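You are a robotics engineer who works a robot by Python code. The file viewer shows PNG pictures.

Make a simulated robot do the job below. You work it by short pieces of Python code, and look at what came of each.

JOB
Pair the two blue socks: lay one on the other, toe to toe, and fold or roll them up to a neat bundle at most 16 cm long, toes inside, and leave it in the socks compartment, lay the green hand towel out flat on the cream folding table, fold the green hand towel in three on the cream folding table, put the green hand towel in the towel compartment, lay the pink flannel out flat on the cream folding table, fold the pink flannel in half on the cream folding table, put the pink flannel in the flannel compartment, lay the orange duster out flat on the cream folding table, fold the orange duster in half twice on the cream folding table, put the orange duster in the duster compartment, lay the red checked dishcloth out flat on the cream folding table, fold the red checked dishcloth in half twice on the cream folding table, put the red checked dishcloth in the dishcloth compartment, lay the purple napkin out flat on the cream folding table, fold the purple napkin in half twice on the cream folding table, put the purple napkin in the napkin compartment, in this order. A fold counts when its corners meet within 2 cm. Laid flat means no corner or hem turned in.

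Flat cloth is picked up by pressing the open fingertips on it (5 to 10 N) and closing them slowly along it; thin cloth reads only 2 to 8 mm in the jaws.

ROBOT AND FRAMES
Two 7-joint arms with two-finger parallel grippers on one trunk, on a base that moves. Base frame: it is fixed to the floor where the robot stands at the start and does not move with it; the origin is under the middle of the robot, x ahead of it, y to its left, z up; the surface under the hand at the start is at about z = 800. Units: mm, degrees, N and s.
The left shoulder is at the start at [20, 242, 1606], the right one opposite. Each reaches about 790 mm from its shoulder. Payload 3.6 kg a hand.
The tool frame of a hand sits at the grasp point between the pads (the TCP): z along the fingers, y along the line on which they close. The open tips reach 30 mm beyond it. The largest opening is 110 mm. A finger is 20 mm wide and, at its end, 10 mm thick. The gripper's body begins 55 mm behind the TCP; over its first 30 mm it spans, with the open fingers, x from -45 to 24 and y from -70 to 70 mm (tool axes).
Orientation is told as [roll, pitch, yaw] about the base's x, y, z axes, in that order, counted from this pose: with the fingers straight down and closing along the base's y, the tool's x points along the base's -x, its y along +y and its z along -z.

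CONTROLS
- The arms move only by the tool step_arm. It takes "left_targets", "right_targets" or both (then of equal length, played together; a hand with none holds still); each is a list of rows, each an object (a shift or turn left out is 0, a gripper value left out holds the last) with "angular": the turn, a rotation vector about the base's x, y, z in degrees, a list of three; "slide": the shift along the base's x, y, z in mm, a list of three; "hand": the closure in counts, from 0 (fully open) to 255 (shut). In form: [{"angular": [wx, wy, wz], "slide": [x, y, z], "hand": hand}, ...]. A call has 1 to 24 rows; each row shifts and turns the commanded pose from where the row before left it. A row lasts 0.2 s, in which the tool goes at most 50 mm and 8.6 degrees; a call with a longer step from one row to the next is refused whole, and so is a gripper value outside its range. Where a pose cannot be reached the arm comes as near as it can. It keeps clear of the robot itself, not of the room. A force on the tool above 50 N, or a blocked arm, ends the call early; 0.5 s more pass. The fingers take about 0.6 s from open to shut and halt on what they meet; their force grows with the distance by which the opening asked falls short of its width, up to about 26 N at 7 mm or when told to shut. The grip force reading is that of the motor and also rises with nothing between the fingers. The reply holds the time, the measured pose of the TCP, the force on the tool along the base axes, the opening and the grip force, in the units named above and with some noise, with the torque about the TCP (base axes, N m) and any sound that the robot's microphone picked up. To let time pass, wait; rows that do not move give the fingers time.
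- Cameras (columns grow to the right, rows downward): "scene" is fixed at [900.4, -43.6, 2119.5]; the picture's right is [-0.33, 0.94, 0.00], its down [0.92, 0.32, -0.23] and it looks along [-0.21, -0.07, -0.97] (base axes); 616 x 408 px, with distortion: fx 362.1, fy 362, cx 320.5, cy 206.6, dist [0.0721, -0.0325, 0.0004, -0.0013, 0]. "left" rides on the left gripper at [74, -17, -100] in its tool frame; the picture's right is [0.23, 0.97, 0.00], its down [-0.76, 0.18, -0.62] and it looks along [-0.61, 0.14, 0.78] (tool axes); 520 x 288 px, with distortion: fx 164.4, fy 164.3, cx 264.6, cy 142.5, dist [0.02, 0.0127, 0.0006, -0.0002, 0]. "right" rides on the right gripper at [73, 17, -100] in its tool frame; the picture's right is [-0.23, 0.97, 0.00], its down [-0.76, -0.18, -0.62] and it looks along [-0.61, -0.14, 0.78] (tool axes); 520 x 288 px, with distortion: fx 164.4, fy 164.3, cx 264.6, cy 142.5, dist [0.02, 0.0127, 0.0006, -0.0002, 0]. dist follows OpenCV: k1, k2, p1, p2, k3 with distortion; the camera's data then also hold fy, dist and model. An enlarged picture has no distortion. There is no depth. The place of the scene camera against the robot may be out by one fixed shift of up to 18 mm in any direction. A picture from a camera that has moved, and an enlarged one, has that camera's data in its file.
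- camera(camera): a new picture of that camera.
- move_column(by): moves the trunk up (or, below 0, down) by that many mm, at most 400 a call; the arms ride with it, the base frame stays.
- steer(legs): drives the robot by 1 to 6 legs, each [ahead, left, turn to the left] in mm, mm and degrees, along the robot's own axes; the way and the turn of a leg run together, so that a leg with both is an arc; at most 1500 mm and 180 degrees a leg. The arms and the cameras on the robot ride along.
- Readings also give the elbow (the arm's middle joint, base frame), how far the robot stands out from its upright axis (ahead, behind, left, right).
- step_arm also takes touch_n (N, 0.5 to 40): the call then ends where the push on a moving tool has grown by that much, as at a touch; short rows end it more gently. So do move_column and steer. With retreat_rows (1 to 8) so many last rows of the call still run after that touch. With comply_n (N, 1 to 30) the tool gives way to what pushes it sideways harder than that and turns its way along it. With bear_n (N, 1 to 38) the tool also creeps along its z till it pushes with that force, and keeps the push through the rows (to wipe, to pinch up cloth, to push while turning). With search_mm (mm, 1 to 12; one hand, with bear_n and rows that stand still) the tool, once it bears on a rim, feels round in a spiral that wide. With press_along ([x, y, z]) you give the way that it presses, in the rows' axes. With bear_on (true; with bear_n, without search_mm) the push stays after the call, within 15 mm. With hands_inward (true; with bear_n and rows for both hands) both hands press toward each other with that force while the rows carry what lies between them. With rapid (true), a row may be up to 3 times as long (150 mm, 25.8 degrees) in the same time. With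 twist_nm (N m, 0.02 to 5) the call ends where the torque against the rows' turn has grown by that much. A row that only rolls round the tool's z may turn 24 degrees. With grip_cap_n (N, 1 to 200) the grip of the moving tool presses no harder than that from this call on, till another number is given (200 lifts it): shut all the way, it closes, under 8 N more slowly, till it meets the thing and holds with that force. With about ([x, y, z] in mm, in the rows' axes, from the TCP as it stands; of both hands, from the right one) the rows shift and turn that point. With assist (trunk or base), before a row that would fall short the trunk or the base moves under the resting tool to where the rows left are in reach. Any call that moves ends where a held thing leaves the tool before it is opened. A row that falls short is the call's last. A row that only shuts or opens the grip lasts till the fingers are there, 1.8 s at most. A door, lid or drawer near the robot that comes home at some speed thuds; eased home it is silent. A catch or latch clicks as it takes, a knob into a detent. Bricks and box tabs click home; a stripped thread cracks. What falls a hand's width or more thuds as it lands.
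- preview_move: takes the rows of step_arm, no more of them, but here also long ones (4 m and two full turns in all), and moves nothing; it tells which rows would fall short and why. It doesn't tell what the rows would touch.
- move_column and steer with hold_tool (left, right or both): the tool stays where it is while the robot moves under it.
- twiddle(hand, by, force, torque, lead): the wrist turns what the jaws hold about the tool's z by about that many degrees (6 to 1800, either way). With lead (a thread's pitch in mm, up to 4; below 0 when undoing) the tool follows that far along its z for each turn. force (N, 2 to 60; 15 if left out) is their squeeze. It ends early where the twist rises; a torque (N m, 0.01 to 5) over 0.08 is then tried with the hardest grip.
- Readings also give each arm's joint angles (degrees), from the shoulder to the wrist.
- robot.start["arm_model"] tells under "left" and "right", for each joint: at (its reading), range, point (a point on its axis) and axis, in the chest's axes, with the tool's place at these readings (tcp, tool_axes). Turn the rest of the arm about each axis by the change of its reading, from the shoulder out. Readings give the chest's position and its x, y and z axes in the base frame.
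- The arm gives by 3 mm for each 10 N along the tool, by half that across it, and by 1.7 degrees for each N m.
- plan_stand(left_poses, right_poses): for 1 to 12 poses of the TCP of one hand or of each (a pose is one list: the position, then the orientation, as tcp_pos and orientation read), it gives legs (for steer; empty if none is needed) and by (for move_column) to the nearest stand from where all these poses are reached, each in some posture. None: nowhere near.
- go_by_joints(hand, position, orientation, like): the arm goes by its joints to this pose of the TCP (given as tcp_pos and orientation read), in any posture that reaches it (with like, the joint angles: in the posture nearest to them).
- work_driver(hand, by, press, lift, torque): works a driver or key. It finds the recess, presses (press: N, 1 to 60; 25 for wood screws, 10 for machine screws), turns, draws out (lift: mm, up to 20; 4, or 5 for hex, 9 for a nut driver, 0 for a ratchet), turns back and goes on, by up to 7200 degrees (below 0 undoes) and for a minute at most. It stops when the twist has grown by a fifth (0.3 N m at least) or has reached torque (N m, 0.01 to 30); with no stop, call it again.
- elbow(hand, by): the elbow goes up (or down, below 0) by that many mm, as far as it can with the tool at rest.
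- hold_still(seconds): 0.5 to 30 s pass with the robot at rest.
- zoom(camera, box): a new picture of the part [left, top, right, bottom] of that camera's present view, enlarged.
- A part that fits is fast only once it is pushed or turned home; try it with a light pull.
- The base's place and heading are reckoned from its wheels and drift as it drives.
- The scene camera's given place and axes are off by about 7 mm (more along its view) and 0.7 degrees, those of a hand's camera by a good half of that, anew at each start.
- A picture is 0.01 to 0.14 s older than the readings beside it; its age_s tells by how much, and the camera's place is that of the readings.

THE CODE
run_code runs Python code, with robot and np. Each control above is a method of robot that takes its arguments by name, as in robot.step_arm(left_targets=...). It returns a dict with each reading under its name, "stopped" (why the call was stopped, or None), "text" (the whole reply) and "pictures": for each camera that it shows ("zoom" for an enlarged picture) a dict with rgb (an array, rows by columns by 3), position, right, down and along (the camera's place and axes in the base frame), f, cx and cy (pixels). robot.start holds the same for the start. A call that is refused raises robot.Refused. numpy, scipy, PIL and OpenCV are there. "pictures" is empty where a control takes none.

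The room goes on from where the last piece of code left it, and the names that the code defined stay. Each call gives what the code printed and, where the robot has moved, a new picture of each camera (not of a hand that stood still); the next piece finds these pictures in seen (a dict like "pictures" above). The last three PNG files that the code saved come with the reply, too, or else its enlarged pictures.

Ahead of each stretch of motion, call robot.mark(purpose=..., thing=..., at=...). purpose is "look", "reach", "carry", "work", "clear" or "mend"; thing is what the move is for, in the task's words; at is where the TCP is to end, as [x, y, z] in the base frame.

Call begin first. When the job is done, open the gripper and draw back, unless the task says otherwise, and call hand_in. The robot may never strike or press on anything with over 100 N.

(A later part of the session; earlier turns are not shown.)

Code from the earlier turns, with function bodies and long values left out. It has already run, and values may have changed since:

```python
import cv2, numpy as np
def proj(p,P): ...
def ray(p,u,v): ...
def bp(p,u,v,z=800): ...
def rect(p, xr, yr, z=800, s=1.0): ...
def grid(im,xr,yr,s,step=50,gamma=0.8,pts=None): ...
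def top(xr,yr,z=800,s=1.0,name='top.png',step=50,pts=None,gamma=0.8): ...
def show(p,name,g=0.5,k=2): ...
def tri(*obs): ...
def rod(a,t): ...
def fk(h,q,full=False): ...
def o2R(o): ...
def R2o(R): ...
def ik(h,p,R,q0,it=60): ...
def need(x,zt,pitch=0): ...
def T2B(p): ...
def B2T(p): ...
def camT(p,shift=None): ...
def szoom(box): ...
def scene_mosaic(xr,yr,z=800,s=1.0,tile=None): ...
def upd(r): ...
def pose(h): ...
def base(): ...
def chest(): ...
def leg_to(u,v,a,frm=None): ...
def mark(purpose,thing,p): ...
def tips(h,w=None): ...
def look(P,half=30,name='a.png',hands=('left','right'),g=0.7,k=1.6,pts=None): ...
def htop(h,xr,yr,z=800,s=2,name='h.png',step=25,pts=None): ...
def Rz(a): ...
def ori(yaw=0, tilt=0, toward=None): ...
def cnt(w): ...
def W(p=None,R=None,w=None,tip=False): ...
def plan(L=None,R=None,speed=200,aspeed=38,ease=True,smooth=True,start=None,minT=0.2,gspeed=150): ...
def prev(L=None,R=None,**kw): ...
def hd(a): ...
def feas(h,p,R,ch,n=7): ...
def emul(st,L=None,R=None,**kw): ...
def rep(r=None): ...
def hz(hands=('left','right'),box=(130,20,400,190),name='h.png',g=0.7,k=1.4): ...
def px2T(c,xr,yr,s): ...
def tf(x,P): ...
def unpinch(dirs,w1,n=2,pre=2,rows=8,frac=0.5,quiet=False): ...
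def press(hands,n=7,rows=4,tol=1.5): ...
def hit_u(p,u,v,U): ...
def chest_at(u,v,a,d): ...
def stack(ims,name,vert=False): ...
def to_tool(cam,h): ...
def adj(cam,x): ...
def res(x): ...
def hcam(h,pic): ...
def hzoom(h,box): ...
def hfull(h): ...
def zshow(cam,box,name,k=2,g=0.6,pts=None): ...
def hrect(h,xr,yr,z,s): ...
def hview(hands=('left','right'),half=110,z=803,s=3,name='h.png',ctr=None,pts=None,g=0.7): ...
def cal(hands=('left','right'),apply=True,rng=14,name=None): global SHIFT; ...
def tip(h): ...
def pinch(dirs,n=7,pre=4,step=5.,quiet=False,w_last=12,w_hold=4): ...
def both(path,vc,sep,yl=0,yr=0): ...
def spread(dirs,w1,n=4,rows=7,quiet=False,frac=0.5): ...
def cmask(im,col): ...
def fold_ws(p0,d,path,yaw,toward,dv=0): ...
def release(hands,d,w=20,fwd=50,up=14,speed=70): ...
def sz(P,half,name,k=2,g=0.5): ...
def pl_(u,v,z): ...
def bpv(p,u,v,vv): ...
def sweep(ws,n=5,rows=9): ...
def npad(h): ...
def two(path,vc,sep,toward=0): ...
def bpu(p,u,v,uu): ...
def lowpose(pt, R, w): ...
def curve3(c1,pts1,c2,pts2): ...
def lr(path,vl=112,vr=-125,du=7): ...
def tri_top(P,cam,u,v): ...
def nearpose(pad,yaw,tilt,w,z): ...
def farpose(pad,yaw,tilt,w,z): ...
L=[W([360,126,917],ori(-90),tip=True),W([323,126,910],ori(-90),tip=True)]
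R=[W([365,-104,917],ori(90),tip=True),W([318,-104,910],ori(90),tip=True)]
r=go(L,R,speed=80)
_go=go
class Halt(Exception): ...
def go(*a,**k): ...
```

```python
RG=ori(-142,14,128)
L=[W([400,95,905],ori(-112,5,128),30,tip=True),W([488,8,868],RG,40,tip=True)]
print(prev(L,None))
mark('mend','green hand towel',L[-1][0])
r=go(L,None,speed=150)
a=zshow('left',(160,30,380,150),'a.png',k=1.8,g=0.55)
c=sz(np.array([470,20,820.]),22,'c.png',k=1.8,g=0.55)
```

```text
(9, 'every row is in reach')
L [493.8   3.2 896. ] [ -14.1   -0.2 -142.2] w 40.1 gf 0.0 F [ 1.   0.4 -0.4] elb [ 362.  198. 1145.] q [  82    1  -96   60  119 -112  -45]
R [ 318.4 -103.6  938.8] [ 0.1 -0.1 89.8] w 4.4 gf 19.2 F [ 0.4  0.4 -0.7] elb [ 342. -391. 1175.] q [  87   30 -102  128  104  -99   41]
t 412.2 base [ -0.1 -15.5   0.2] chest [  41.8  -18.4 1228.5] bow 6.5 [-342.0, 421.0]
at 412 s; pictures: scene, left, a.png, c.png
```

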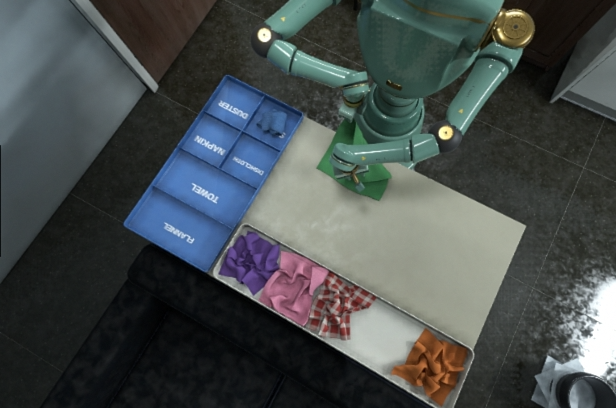

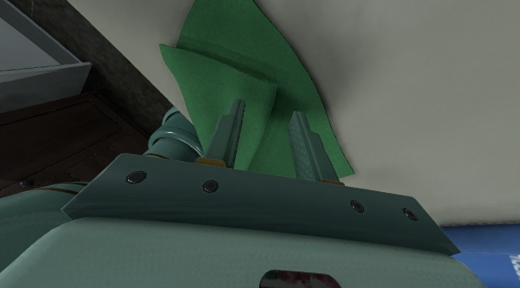

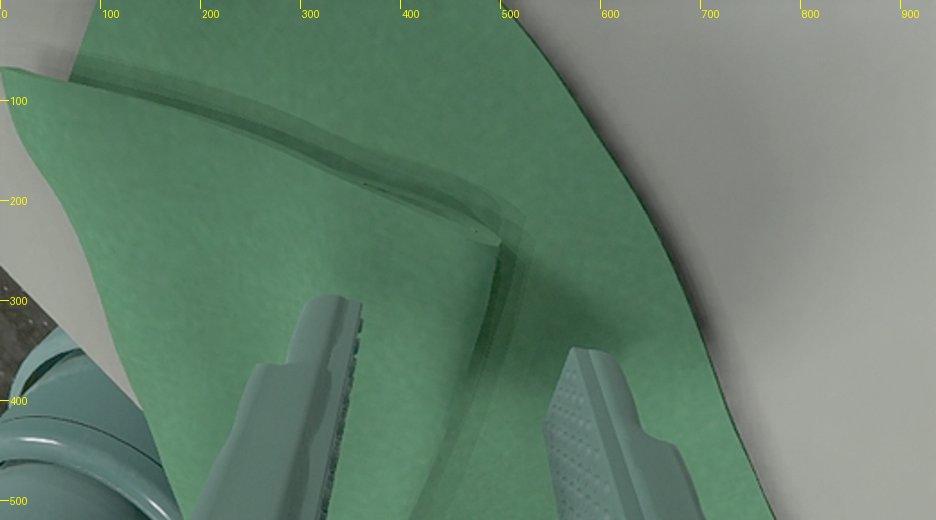

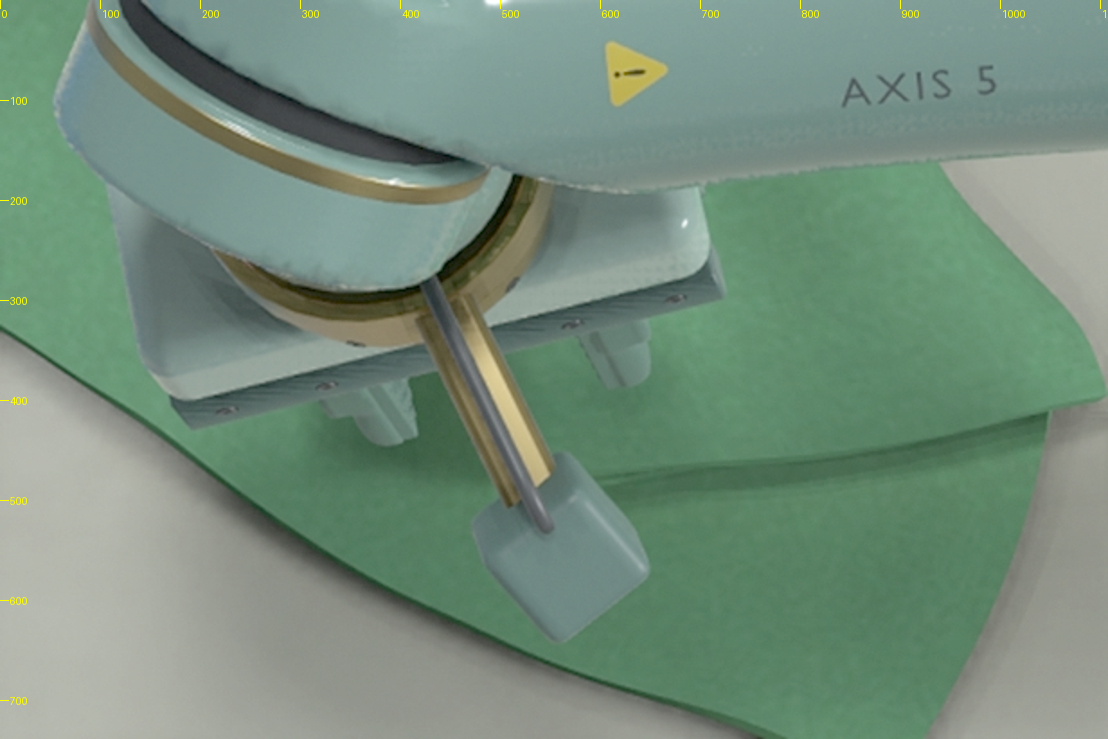

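```python
print(tri_top((491.5,20,805),a,499,243))
print(tri_top((410,129,805),a,2,69))
# spine silhouette: scene points vs hand-cam curve
for P in [(480,9,805),(460,-6,805),(440,-19,805)]:
    best=min(((tri_top(P,a,u,v),u,v) for u,v in zip(np.interp(np.arange(245,520,3),[245,320,400,520],[499,490,468,415]),np.arange(245,520,3))),key=lambda x:x[0][1]);print(best)
```

```text
(array([498. ,  21.1, 826.1]), 0.2)
(array([414.2, 128.6, 816.4]), 0.1)
((array([490.4,  11. , 836.8]), 0.0), np.float64(491.08), np.int64(311))
((array([474.8,  -2.8, 848.6]), 0.0), np.float64(463.5833333333333), np.int64(410))
((array([453.5, -15.8, 842.9]), 0.0), np.float64(435.7583333333333), np.int64(473))
at 412 s; pictures: none, as the robot has not moved
```

```python
dN=hd(-51)   # the way the nose points
def farp(pad,R,d,w,z):
    y=R[:,1]*np.sign(R[:,1]@d);return W(np.array([pad[0],pad[1],z])-y*w/2,R,w,tip=True)
RG=ori(-141,15,129);n0=np.array([486,11.5])
L=[farp(n0+dN[:2]*7,RG,dN,34,845),farp(n0+dN[:2]*1,RG,dN,34,813),farp(n0-dN[:2]*4,RG,dN,30,812)]
mark('reach','green hand towel',L[-1][0])
r=go(L,None,speed=[70,50,25])
a=zshow('left',(200,60,340,150),'a.png',k=1.8,g=0.55)
```

```text
L [478.9  20.3 845.3] [ -14.6    0.1 -140.8] w 30.2 gf 0.1 F [-0.1  0.1 -0.1] elb [ 355.  212. 1118.] q [  77    3  -98   62  113 -106  -46]
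R [ 318.4 -103.6  938.8] [ 0.1 -0.1 89.8] w 4.4 gf 18.7 F [-0.2  0.5 -0.2] elb [ 342. -391. 1175.] q [  87   30 -102  128  104  -99   41]
t 413.9 base [ -0.1 -15.5   0.2] chest [  41.8  -18.4 1228.5] bow 6.5 [-342.0, 421.0]
at 414 s; pictures: scene, left, a.png
```

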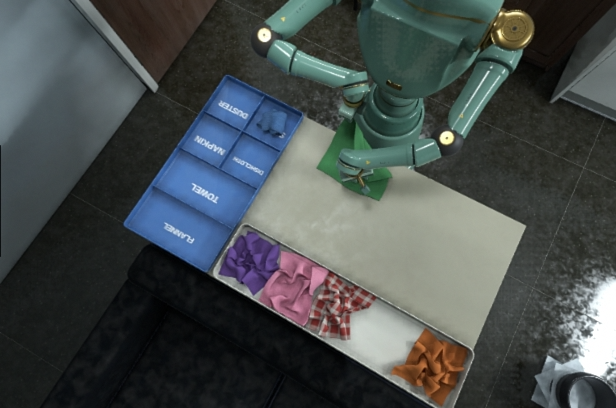

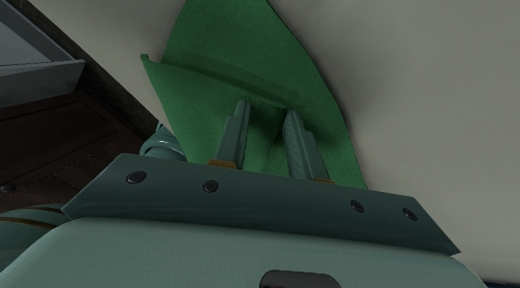

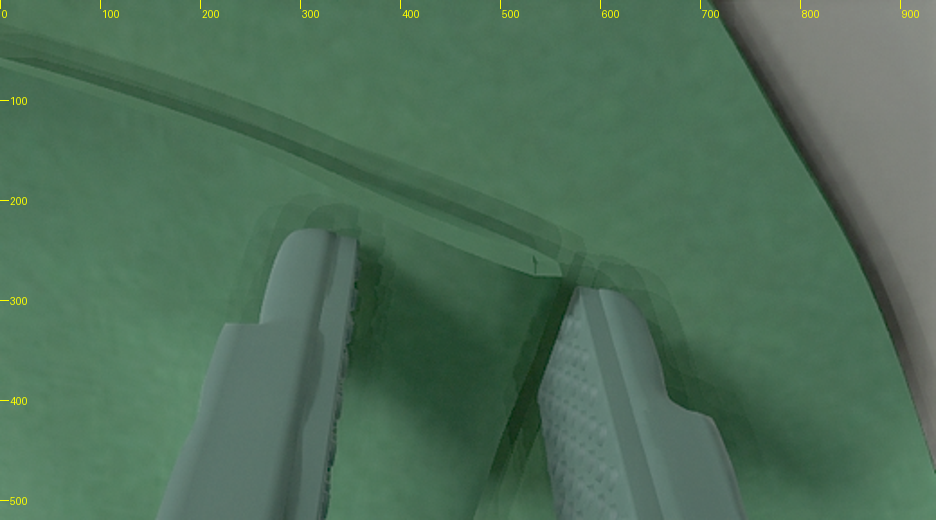

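```python
L=[farp(n0-dN[:2]*10,RG,dN,36,811),farp(n0-dN[:2]*18,RG,dN,36,820),farp(n0-dN[:2]*36,RG,dN,36,834)]
mark('reach','green hand towel',L[-1][0])
r=go(L,None,speed=30,smooth=False)
a=zshow('left',(200,60,340,150),'a.png',k=1.8,g=0.55)
```

```text
L [457.1  46.5 869.5] [ -15.     0.2 -140.8] w 35.5 gf 0.1 F [-0.5 -0.8 -0.1] elb [ 357.  255. 1135.] q [  80   11  -99   76  116 -109  -38]
R [ 318.4 -103.5  938.9] [ 0.1 -0.1 89.8] w 4.4 gf 18.8 F [0.1 0.6 0. ] elb [ 342. -391. 1175.] q [  87   30 -102  128  104  -99   41]
t 416.1 base [ -0.1 -15.5   0.2] chest [  41.8  -18.3 1228.5] bow 6.5 [-342.0, 421.0]
at 416 s; pictures: scene, left, a.png
```

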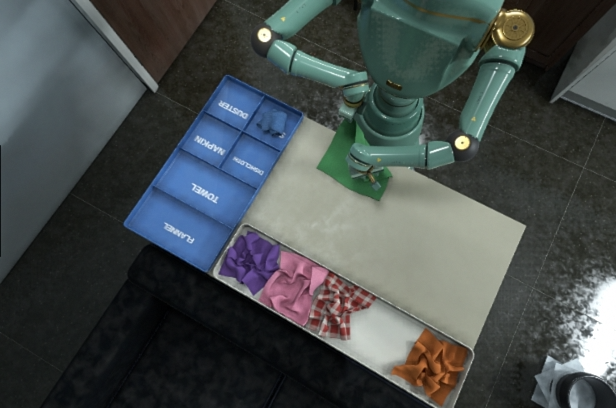

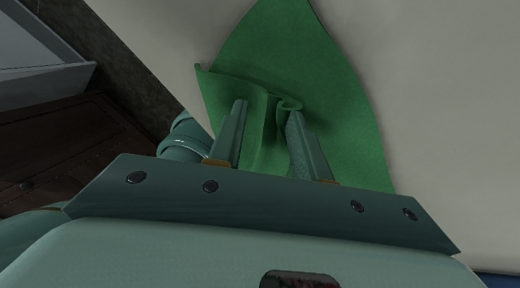

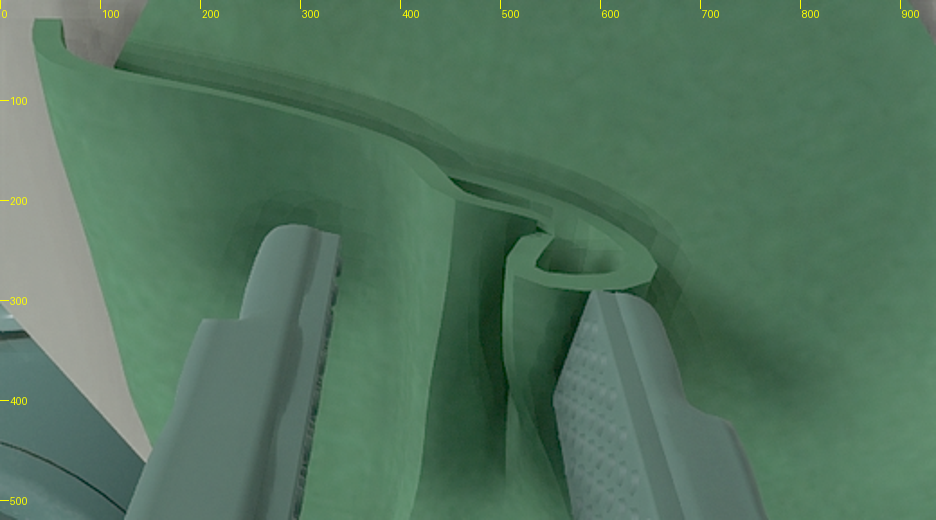

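```python
L=[farp(n0-dN[:2]*26,RG,dN,36,835),farp(n0-dN[:2]*16,RG,dN,36,842),farp(n0-dN[:2]*12,RG,dN,36,852)]
mark('mend','green hand towel',L[-1][0])
r=go(L,None,speed=30)
a=zshow('left',(200,50,340,140),'a.png',k=1.8,g=0.55)
c=sz(np.array([460,30,820.]),18,'c.png',k=1.8,g=0.55)
```

```text
L [471.2  26.9 884.1] [ -15.2    0.2 -141.3] w 35.5 gf 0.1 F [0.3 0.6 0. ] elb [ 362.  231. 1140.] q [  81    6  -98   70  118 -111  -40]
R [ 318.4 -103.4  938.9] [ 0.1 -0.1 89.8] w 4.4 gf 19.2 F [0.1 0.3 0. ] elb [ 342. -391. 1175.] q [  87   30 -102  128  104  -99   41]
t 417.8 base [ -0.1 -15.5   0.2] chest [  41.8  -18.3 1228.5] bow 6.5 [-342.0, 421.0]
at 418 s; pictures: scene, left, a.png, c.png
```

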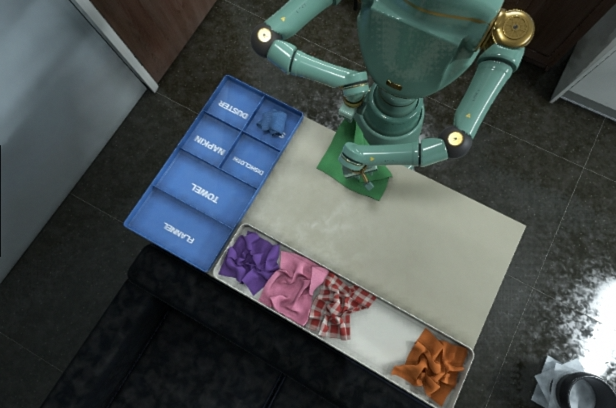

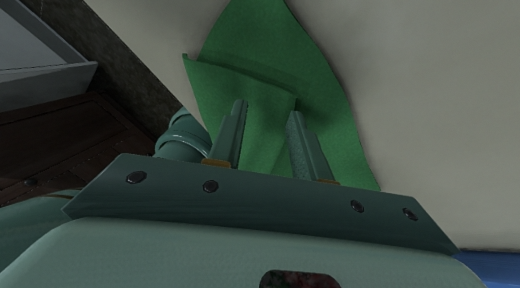

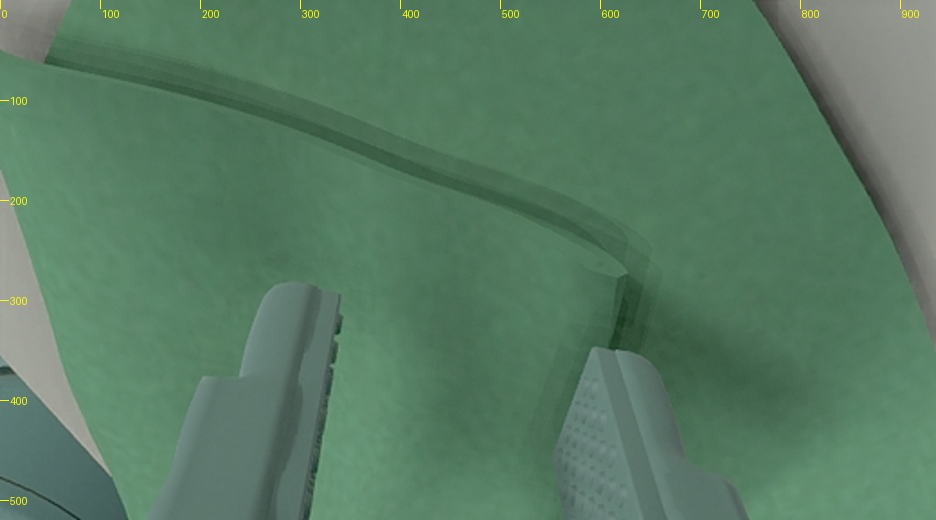

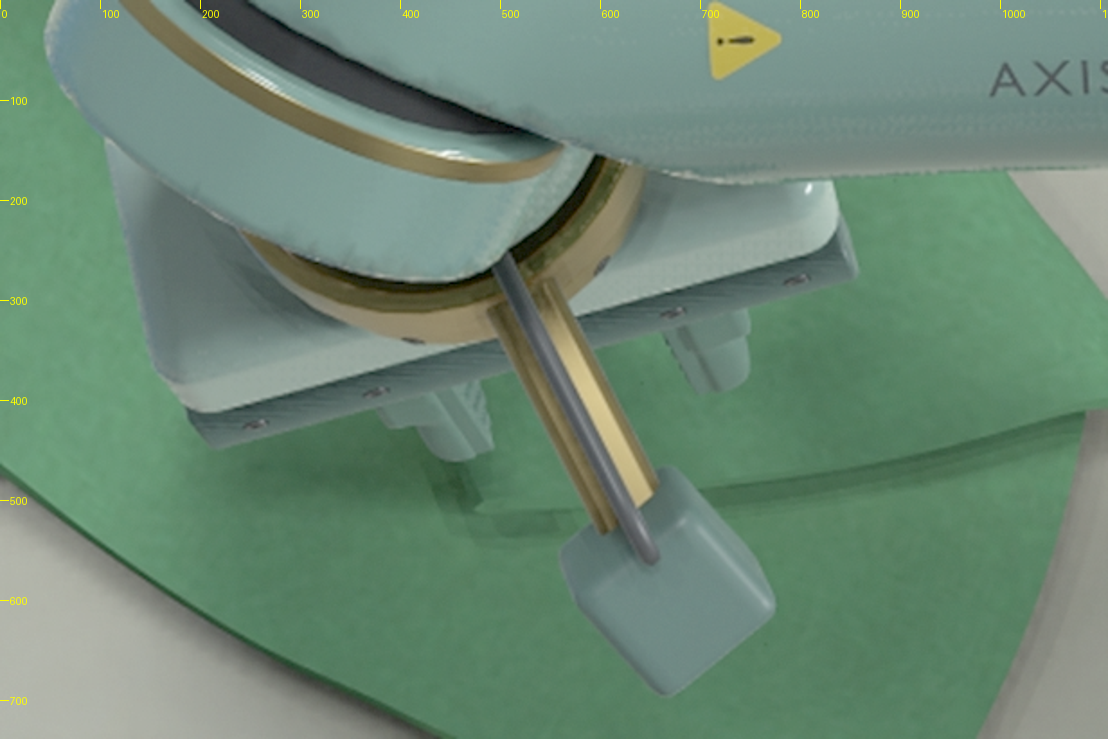

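```python
print(bp(a,622,272,828),bp(a,622,272,824))
n0=np.array([484,12.5]);RG=ori(-141,17,129)
L=[farp(n0+dN[:2]*9,RG,dN,44,846),farp(n0+dN[:2]*4,RG,dN,44,809),farp(n0-dN[:2]*8,RG,dN,42,809),farp(n0-dN[:2]*19,RG,dN,38,817)]
mark('reach','green hand towel',L[-1][0])
r=go(L,None,speed=[60,50,30,25],smooth=False)
a=zshow('left',(200,50,340,140),'a.png',k=1.8,g=0.55)
```

```text
[491.2  31.1 828. ] [490.2  30.2 824. ]
L [467.9  36.3 851. ] [ -16.9   -0.3 -140.9] w 38.4 gf 0.0 F [-0.4 -0.3  0.6] elb [ 356.  226. 1119.] q [  77    6  -98   66  116 -110  -43]
R [ 318.4 -103.7  938.8] [ 0.1 -0.1 89.8] w 4.4 gf 18.8 F [ 0.9 -0.5 -0.6] elb [ 342. -391. 1175.] q [  87   30 -102  128  104  -99   41]
t 420.3 base [ -0.1 -15.5   0.2] chest [  41.9  -18.5 1228.5] bow 6.5 [-342.0, 421.0]
at 420 s; pictures: scene, left, a.png
```

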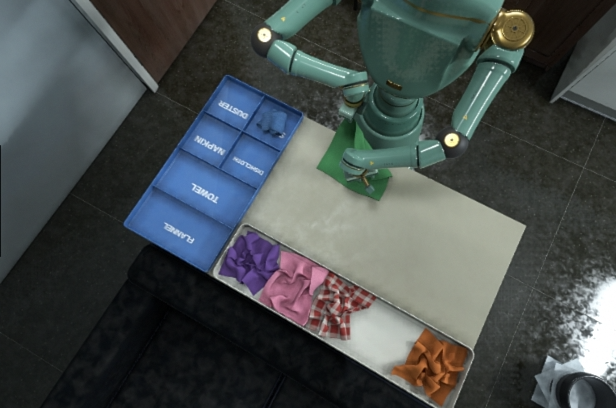

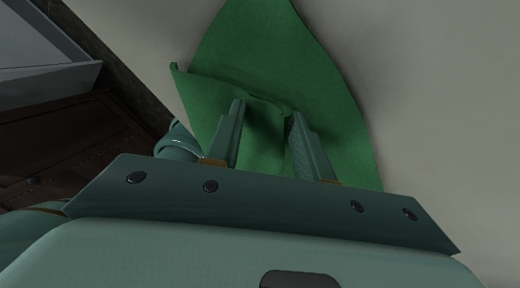

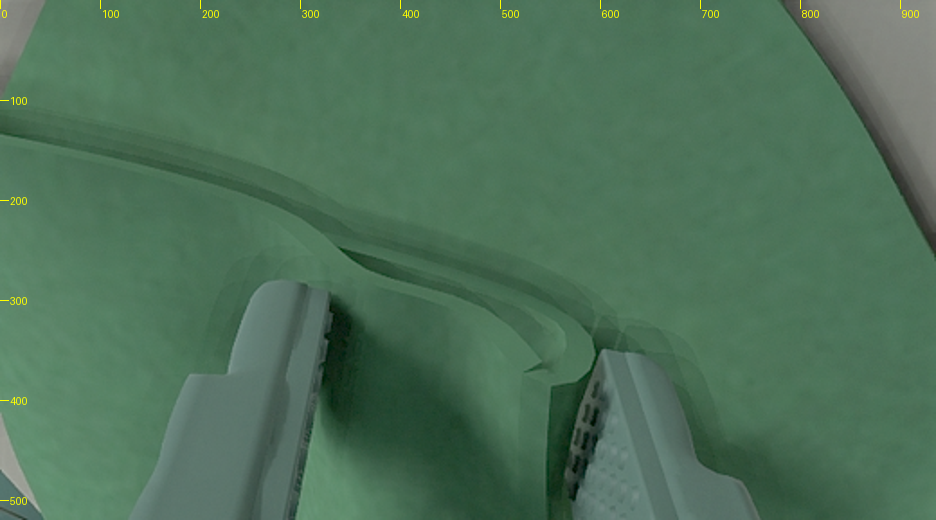

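```python
pp=n0-dN[:2]*19+hd(-141)[:2]*2
L=[farp(pp,RG,dN,34,813),farp(pp,RG,dN,5,813)];L[1]=W(L[1][0],L[1][1],0)
mark('reach','green hand towel',L[-1][0])
r=go(L,None,speed=30,gspeed=45,ease=False,quiet=True)
r=upd(robot.step_arm(left_targets=[{'hand':255,'slide':[0,0,0]}]*2));rep(r)
a=zshow('left',(200,50,340,140),'a.png',k=1.8,g=0.55)
```

```text
L [474.7  22.5 842.3] [ -17.2    0.2 -140.9] w 4.4 gf 25.8 F [-1.  -0.5 -0.1] elb [ 355.  208. 1114.] q [  76    2  -98   60  114 -109  -45]
R [ 318.4 -103.5  938.9] [ 0.1 -0.1 89.8] w 4.4 gf 19.3 F [0.8 0.2 0.2] elb [ 342. -391. 1175.] q [  87   30 -102  128  104  -99   41]
t 422.0 base [ -0.1 -15.5   0.2] chest [  41.8  -18.4 1228.5] bow 6.5 [-342.0, 421.0]
at 422 s; pictures: scene, left, a.png
```

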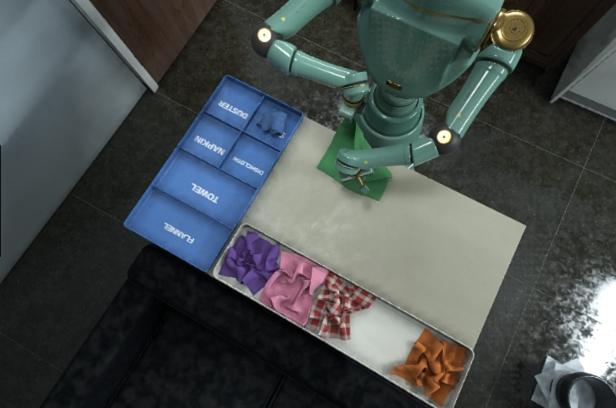

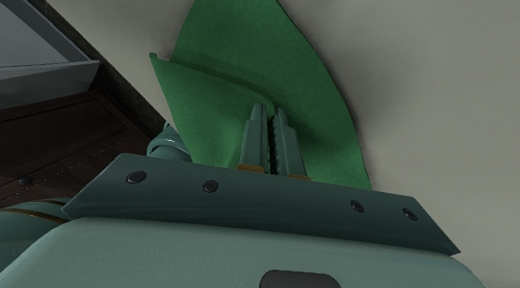

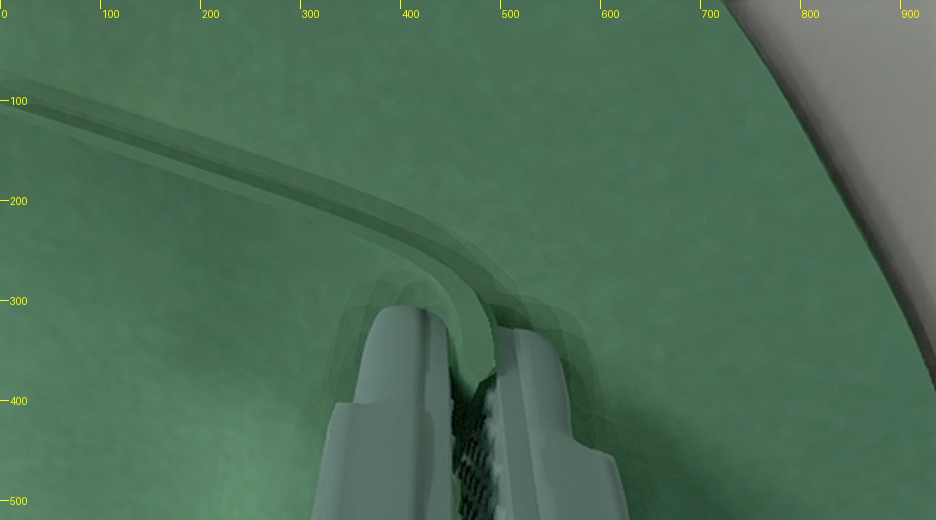

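```python
pr=tip('right')
L=[W([452,42,850],ori(-132,12,138),tip=True),W([405,82,905],ori(-110,5,160),tip=True),W([340,108,938],ori(-92),tip=True),W([326,110,930],ori(-90),tip=True),W([324,110,908],ori(-90),tip=True)]
R=[W([322,-107,910],ori(90),tip=True),W([328,-114,920],ori(90),tip=True),W([330,-119,936],ori(90),tip=True),W([324,-119,930],ori(90),tip=True),W([322,-119,908],ori(90),tip=True)]
print([round(float(np.linalg.norm(l[0]-r_[0]))) for l,r_ in zip(L,R)])
mark('work','green hand towel',L[-1][0])
r=go(L,R,speed=[90,110,110,70,60])
a=zshow('left',(215,30,400,135),'a.png',k=1.6,g=0.55)
b=zshow('right',(140,40,320,145),'b.png',k=1.6,g=0.5)
hview(half=110,s=3,ctr={'left':(410,110),'right':(410,-100)},name='h.png',z=804)
```

```text
[207, 211, 227, 229, 229]
L [323.5 108.2 939. ] [  0.1  -0.2 -90.1] w 4.6 gf 25.9 F [-1.1 -0.4 -0.3] elb [ 321.  392. 1188.] q [  90   38 -105  131  102  -95   34]
R [ 321.6 -120.5  939.7] [ 0.1 -0.1 89.8] w 4.4 gf 19.0 F [-0.4 -0.3 -0.8] elb [ 331. -407. 1180.] q [  88   33 -102  129  103  -98   38]
t 425.3 base [ -0.1 -15.5   0.2] chest [  41.7  -18.2 1228.5] bow 6.5 [-342.0, 421.0]
at 426 s; pictures: scene, right, left, a.png, b.png, h.png
```

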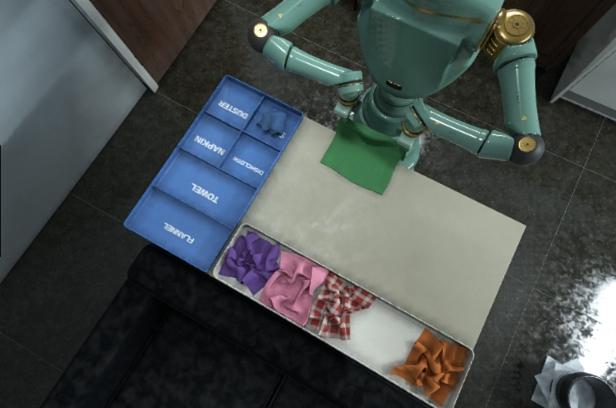

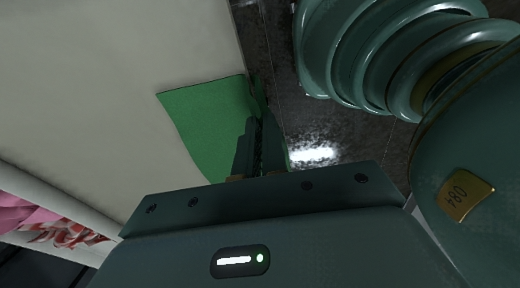

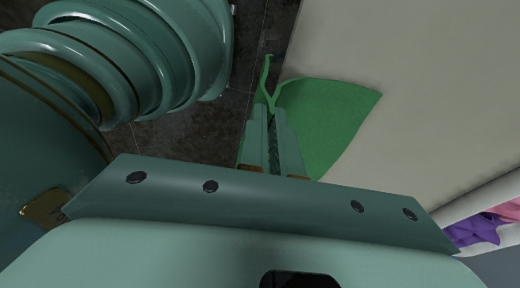

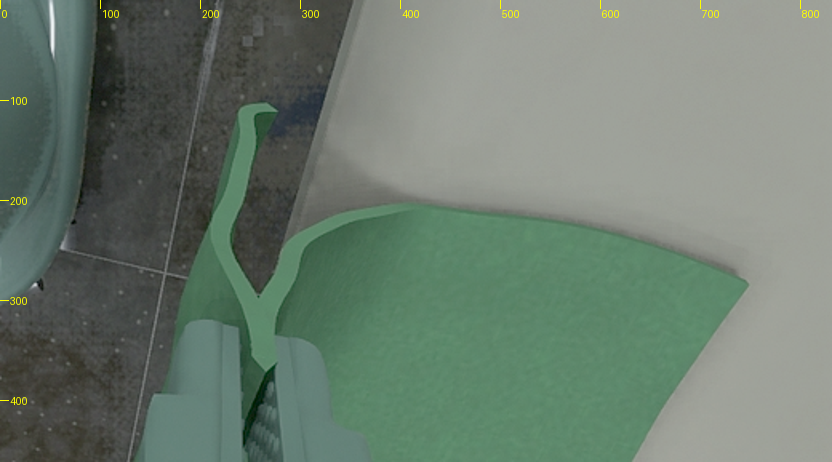

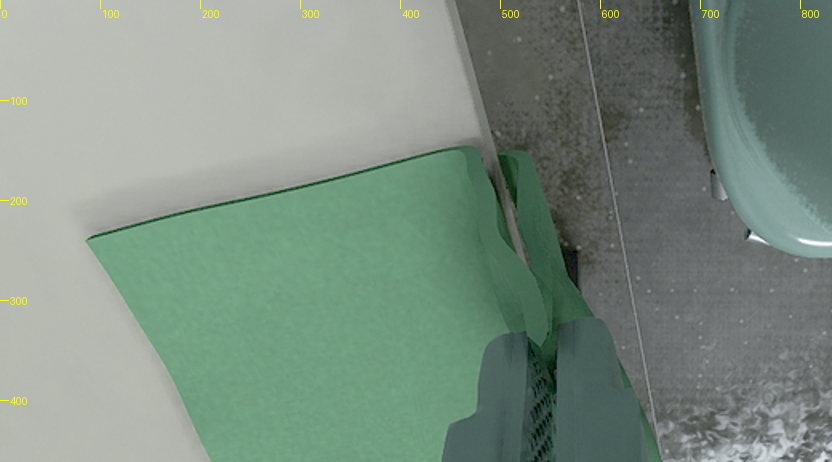

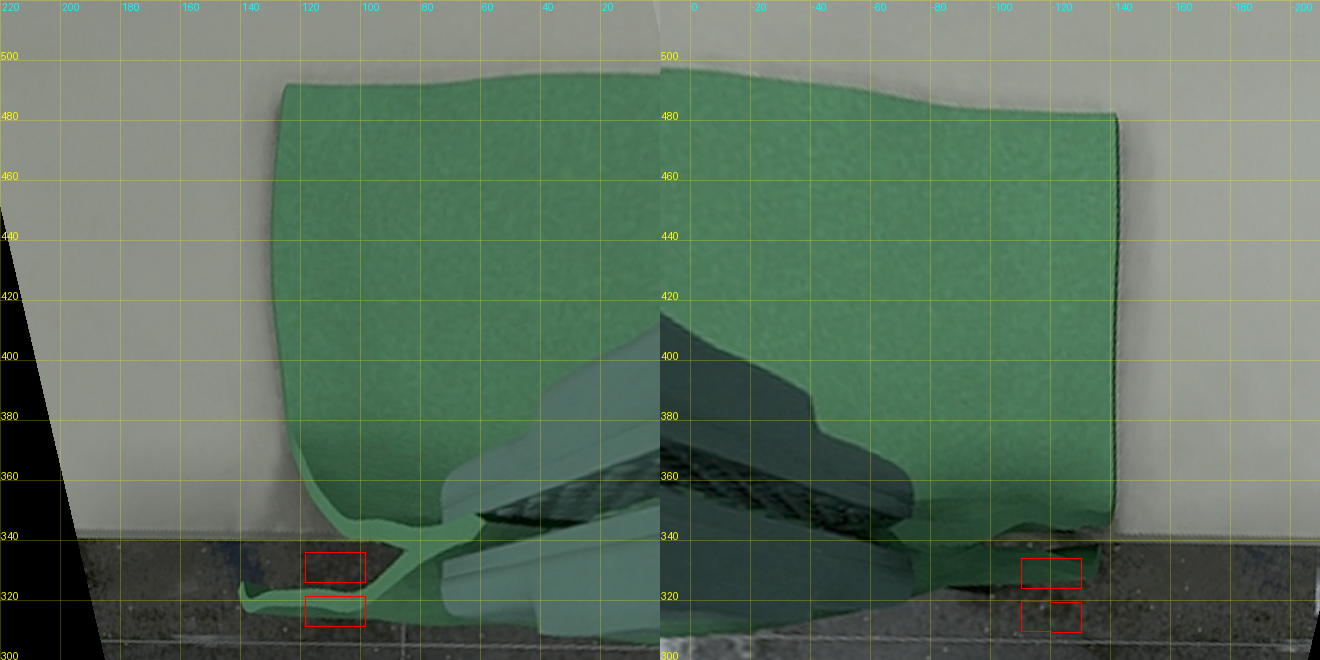

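```python
path=[(352,908,0),(392,899,7),(428,874,15),(451,842,21),(462,820,24),(469,817,24)]
L=[W([u+4,108.5+1.5*min(1,i/2),z],ori(-90-2*min(1,i/3),t,178),tip=True) for i,(u,z,t) in enumerate(path)]
R=[W([u-5,-121-1*min(1,i/2),z],ori(90-2*min(1,i/3),t,178),tip=True) for i,(u,z,t) in enumerate(path)]
mark('work','green hand towel',L[-1][0])
r=go(L,R,speed=[80,100,100,80,60,30])
top((300,540),(-180,180),815,3,'c.png',step=20)
a=zshow('left',(130,30,330,150),'a.png',k=1.6,g=0.55)
b=zshow('right',(210,40,400,150),'b.png',k=1.6,g=0.5)
```

```text
L [483.6 110.  843.2] [-23.5   0.  -91.8] w 4.6 gf 26.8 F [-1.1 -0.8  0.2] elb [ 351.  278. 1121.] q [  78   15  -98   58  130 -105  -16]
R [ 476.4 -122.2  842.8] [24.  -0.2 88.6] w 4.8 gf 20.3 F [-0.8 -0.4  4.5] elb [ 348. -306. 1114.] q [  75   14  -94   58  129 -107  -10]
t 429.5 base [ -0.1 -15.5   0.2] chest [  41.5  -18.2 1228.5] bow 6.5 [-342.0, 421.0]
at 430 s; pictures: scene, right, left, c.png, a.png, b.png
```

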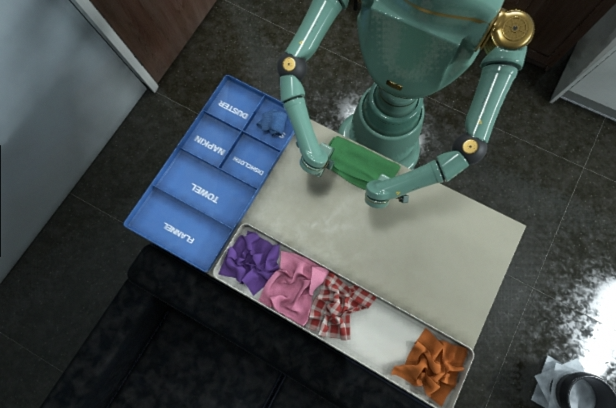

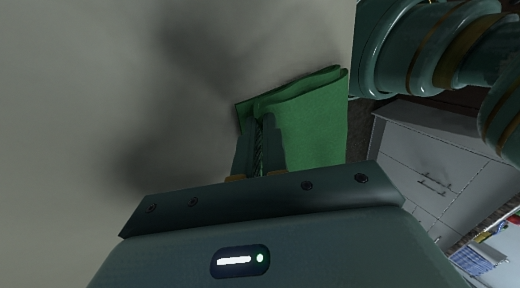

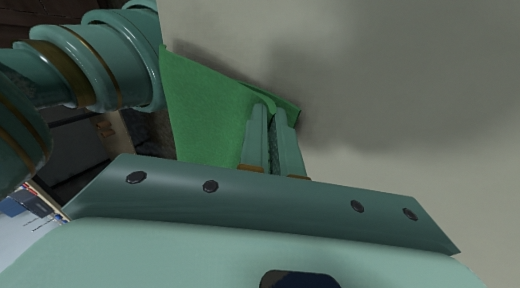

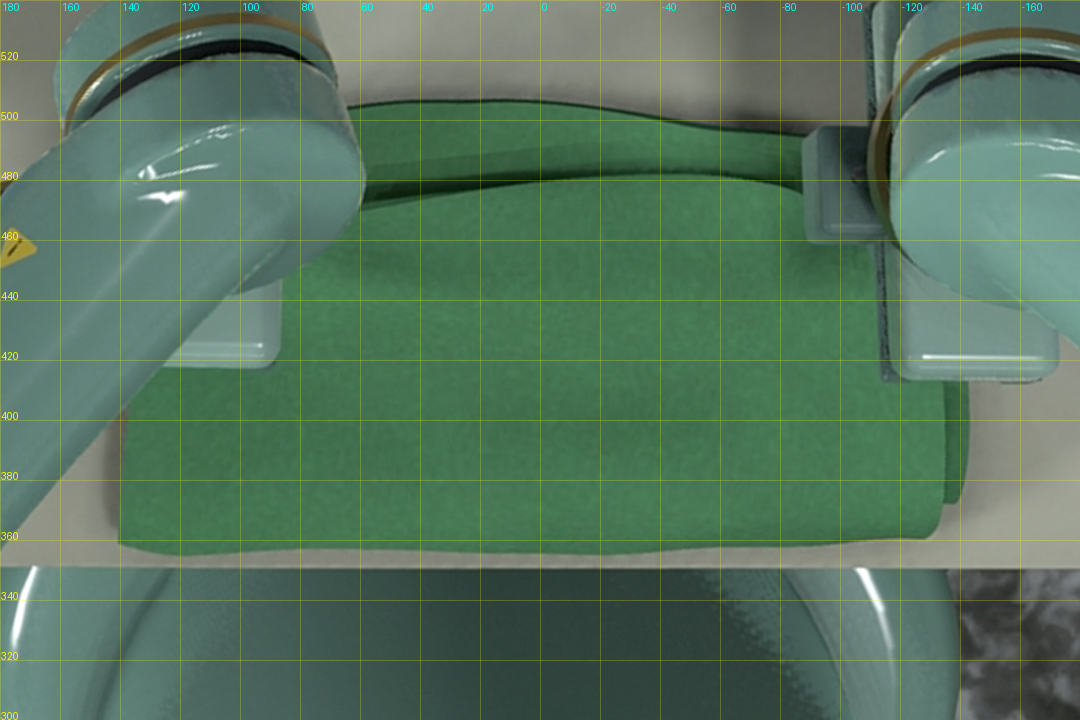

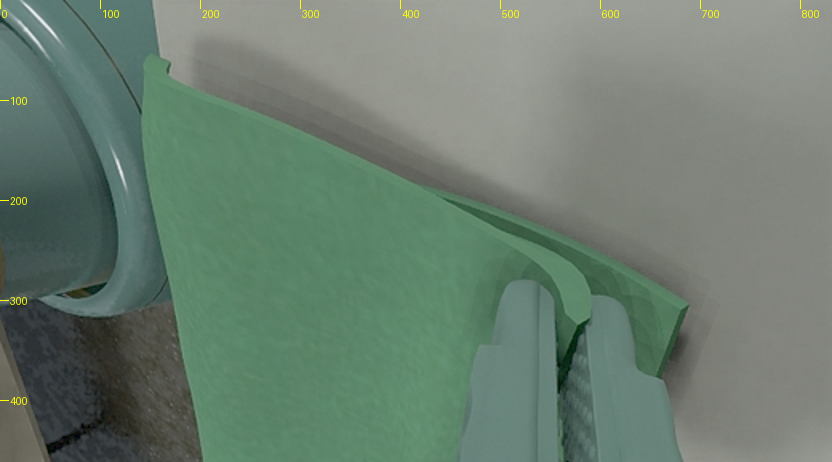

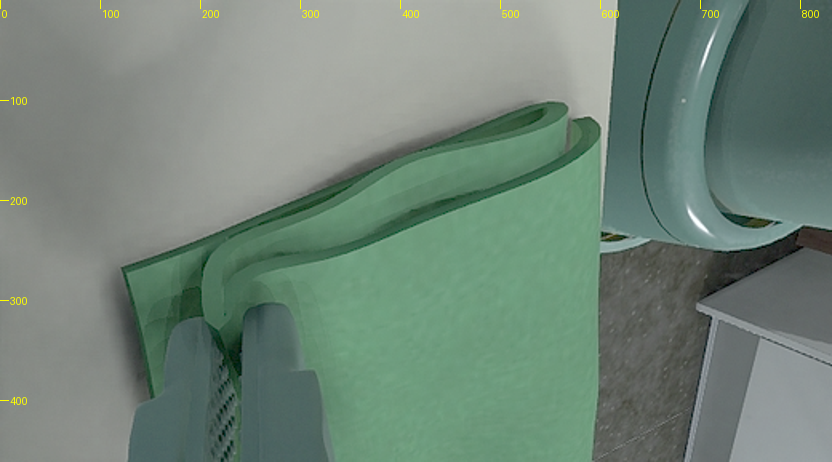

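```python
rep()
top((320,620),(-220,220),z=806,s=2.6,name='top.png',step=20)
a=zshow('left',(110,30,430,230),'a.png',k=2,g=0.7)
b=zshow('right',(90,30,410,230),'b.png',k=2,g=0.7)
```

```text
L [483.6 110.  843.2] [-23.5   0.  -91.8] w 4.6 gf 26.8 F [-1.1 -0.8  0.2] elb [ 351.  278. 1121.] q [  78   15  -98   58  130 -105  -16]
R [ 476.4 -122.2  842.8] [24.  -0.2 88.6] w 4.8 gf 20.3 F [-0.8 -0.4  4.5] elb [ 348. -306. 1114.] q [  75   14  -94   58  129 -107  -10]
t 429.5 base [ -0.1 -15.5   0.2] chest [  41.5  -18.2 1228.5] bow 6.5 [-342.0, 421.0]
at 430 s; pictures: top.png, a.png, b.png
```

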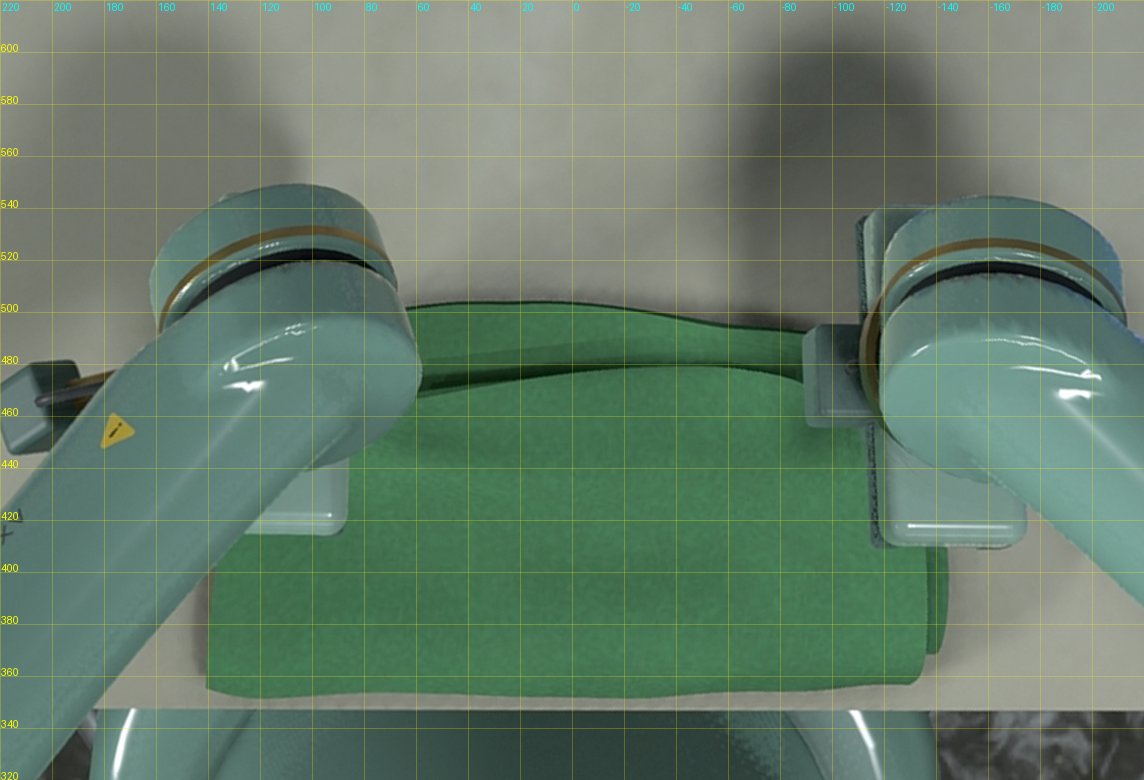

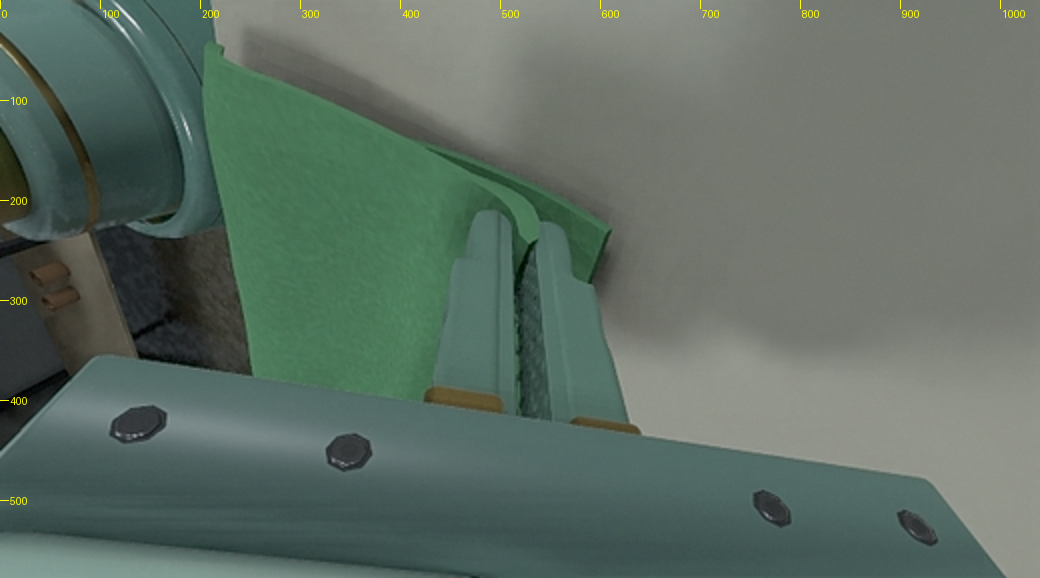

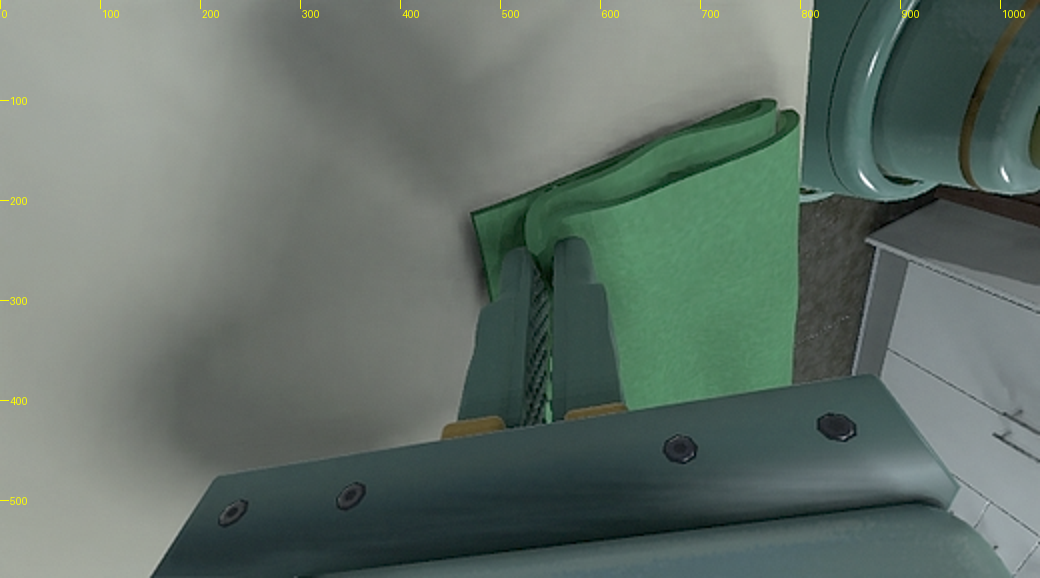

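```python
print('B left',bp(a,611,231,804.5),'B right',bp(b,472,212,804.5))
print('A right', bp(b,797,118,806), 'crease right', bp(b,775,103,810))
print('A left', bp(a,222,50,806))
print(tip('left'),tip('right'))
```

```text
B left [496.9 122.7 804.5] B right [ 481.1 -145.   804.5]
A right [ 357.4 -129.5  806. ] crease right [ 371.5 -140.2  810. ]
A left [355.5 136.  806. ]
[471.6 110.3 815.7] [ 464.2 -121.8  815.4]
at 430 s; pictures: none, as the robot has not moved
```

```python
pl,Rl=pose('left');pr,Rr=pose('right')
mark('work','green hand towel',pl+[9,0,1])
r=go([W(pl+[9,0,1.5],Rl)],[W(pr+[7,0,2],Rr)],speed=30)
a=zshow('left',(110,30,430,230),'a.png',k=2,g=0.7)
b=zshow('right',(90,30,410,230),'b.png',k=2,g=0.7)
```

```text
L [493.3 109.4 845.3] [-24.    0.2 -91.9] w 4.6 gf 25.6 F [-0.1 -0.1  0.2] elb [ 355.  265. 1121.] q [  78   13  -98   53  132 -107  -18]
R [ 482.7 -121.2  845.5] [23.7 -0.1 88.5] w 4.7 gf 19.9 F [-0.8  0.5  2.1] elb [ 350. -300. 1114.] q [  76   13  -94   56  129 -107  -11]
t 430.5 base [ -0.1 -15.5   0.2] chest [  41.7  -18.2 1228.4] bow 6.5 [-342.0, 421.0]
at 431 s; pictures: scene, right, left, a.png, b.png
```

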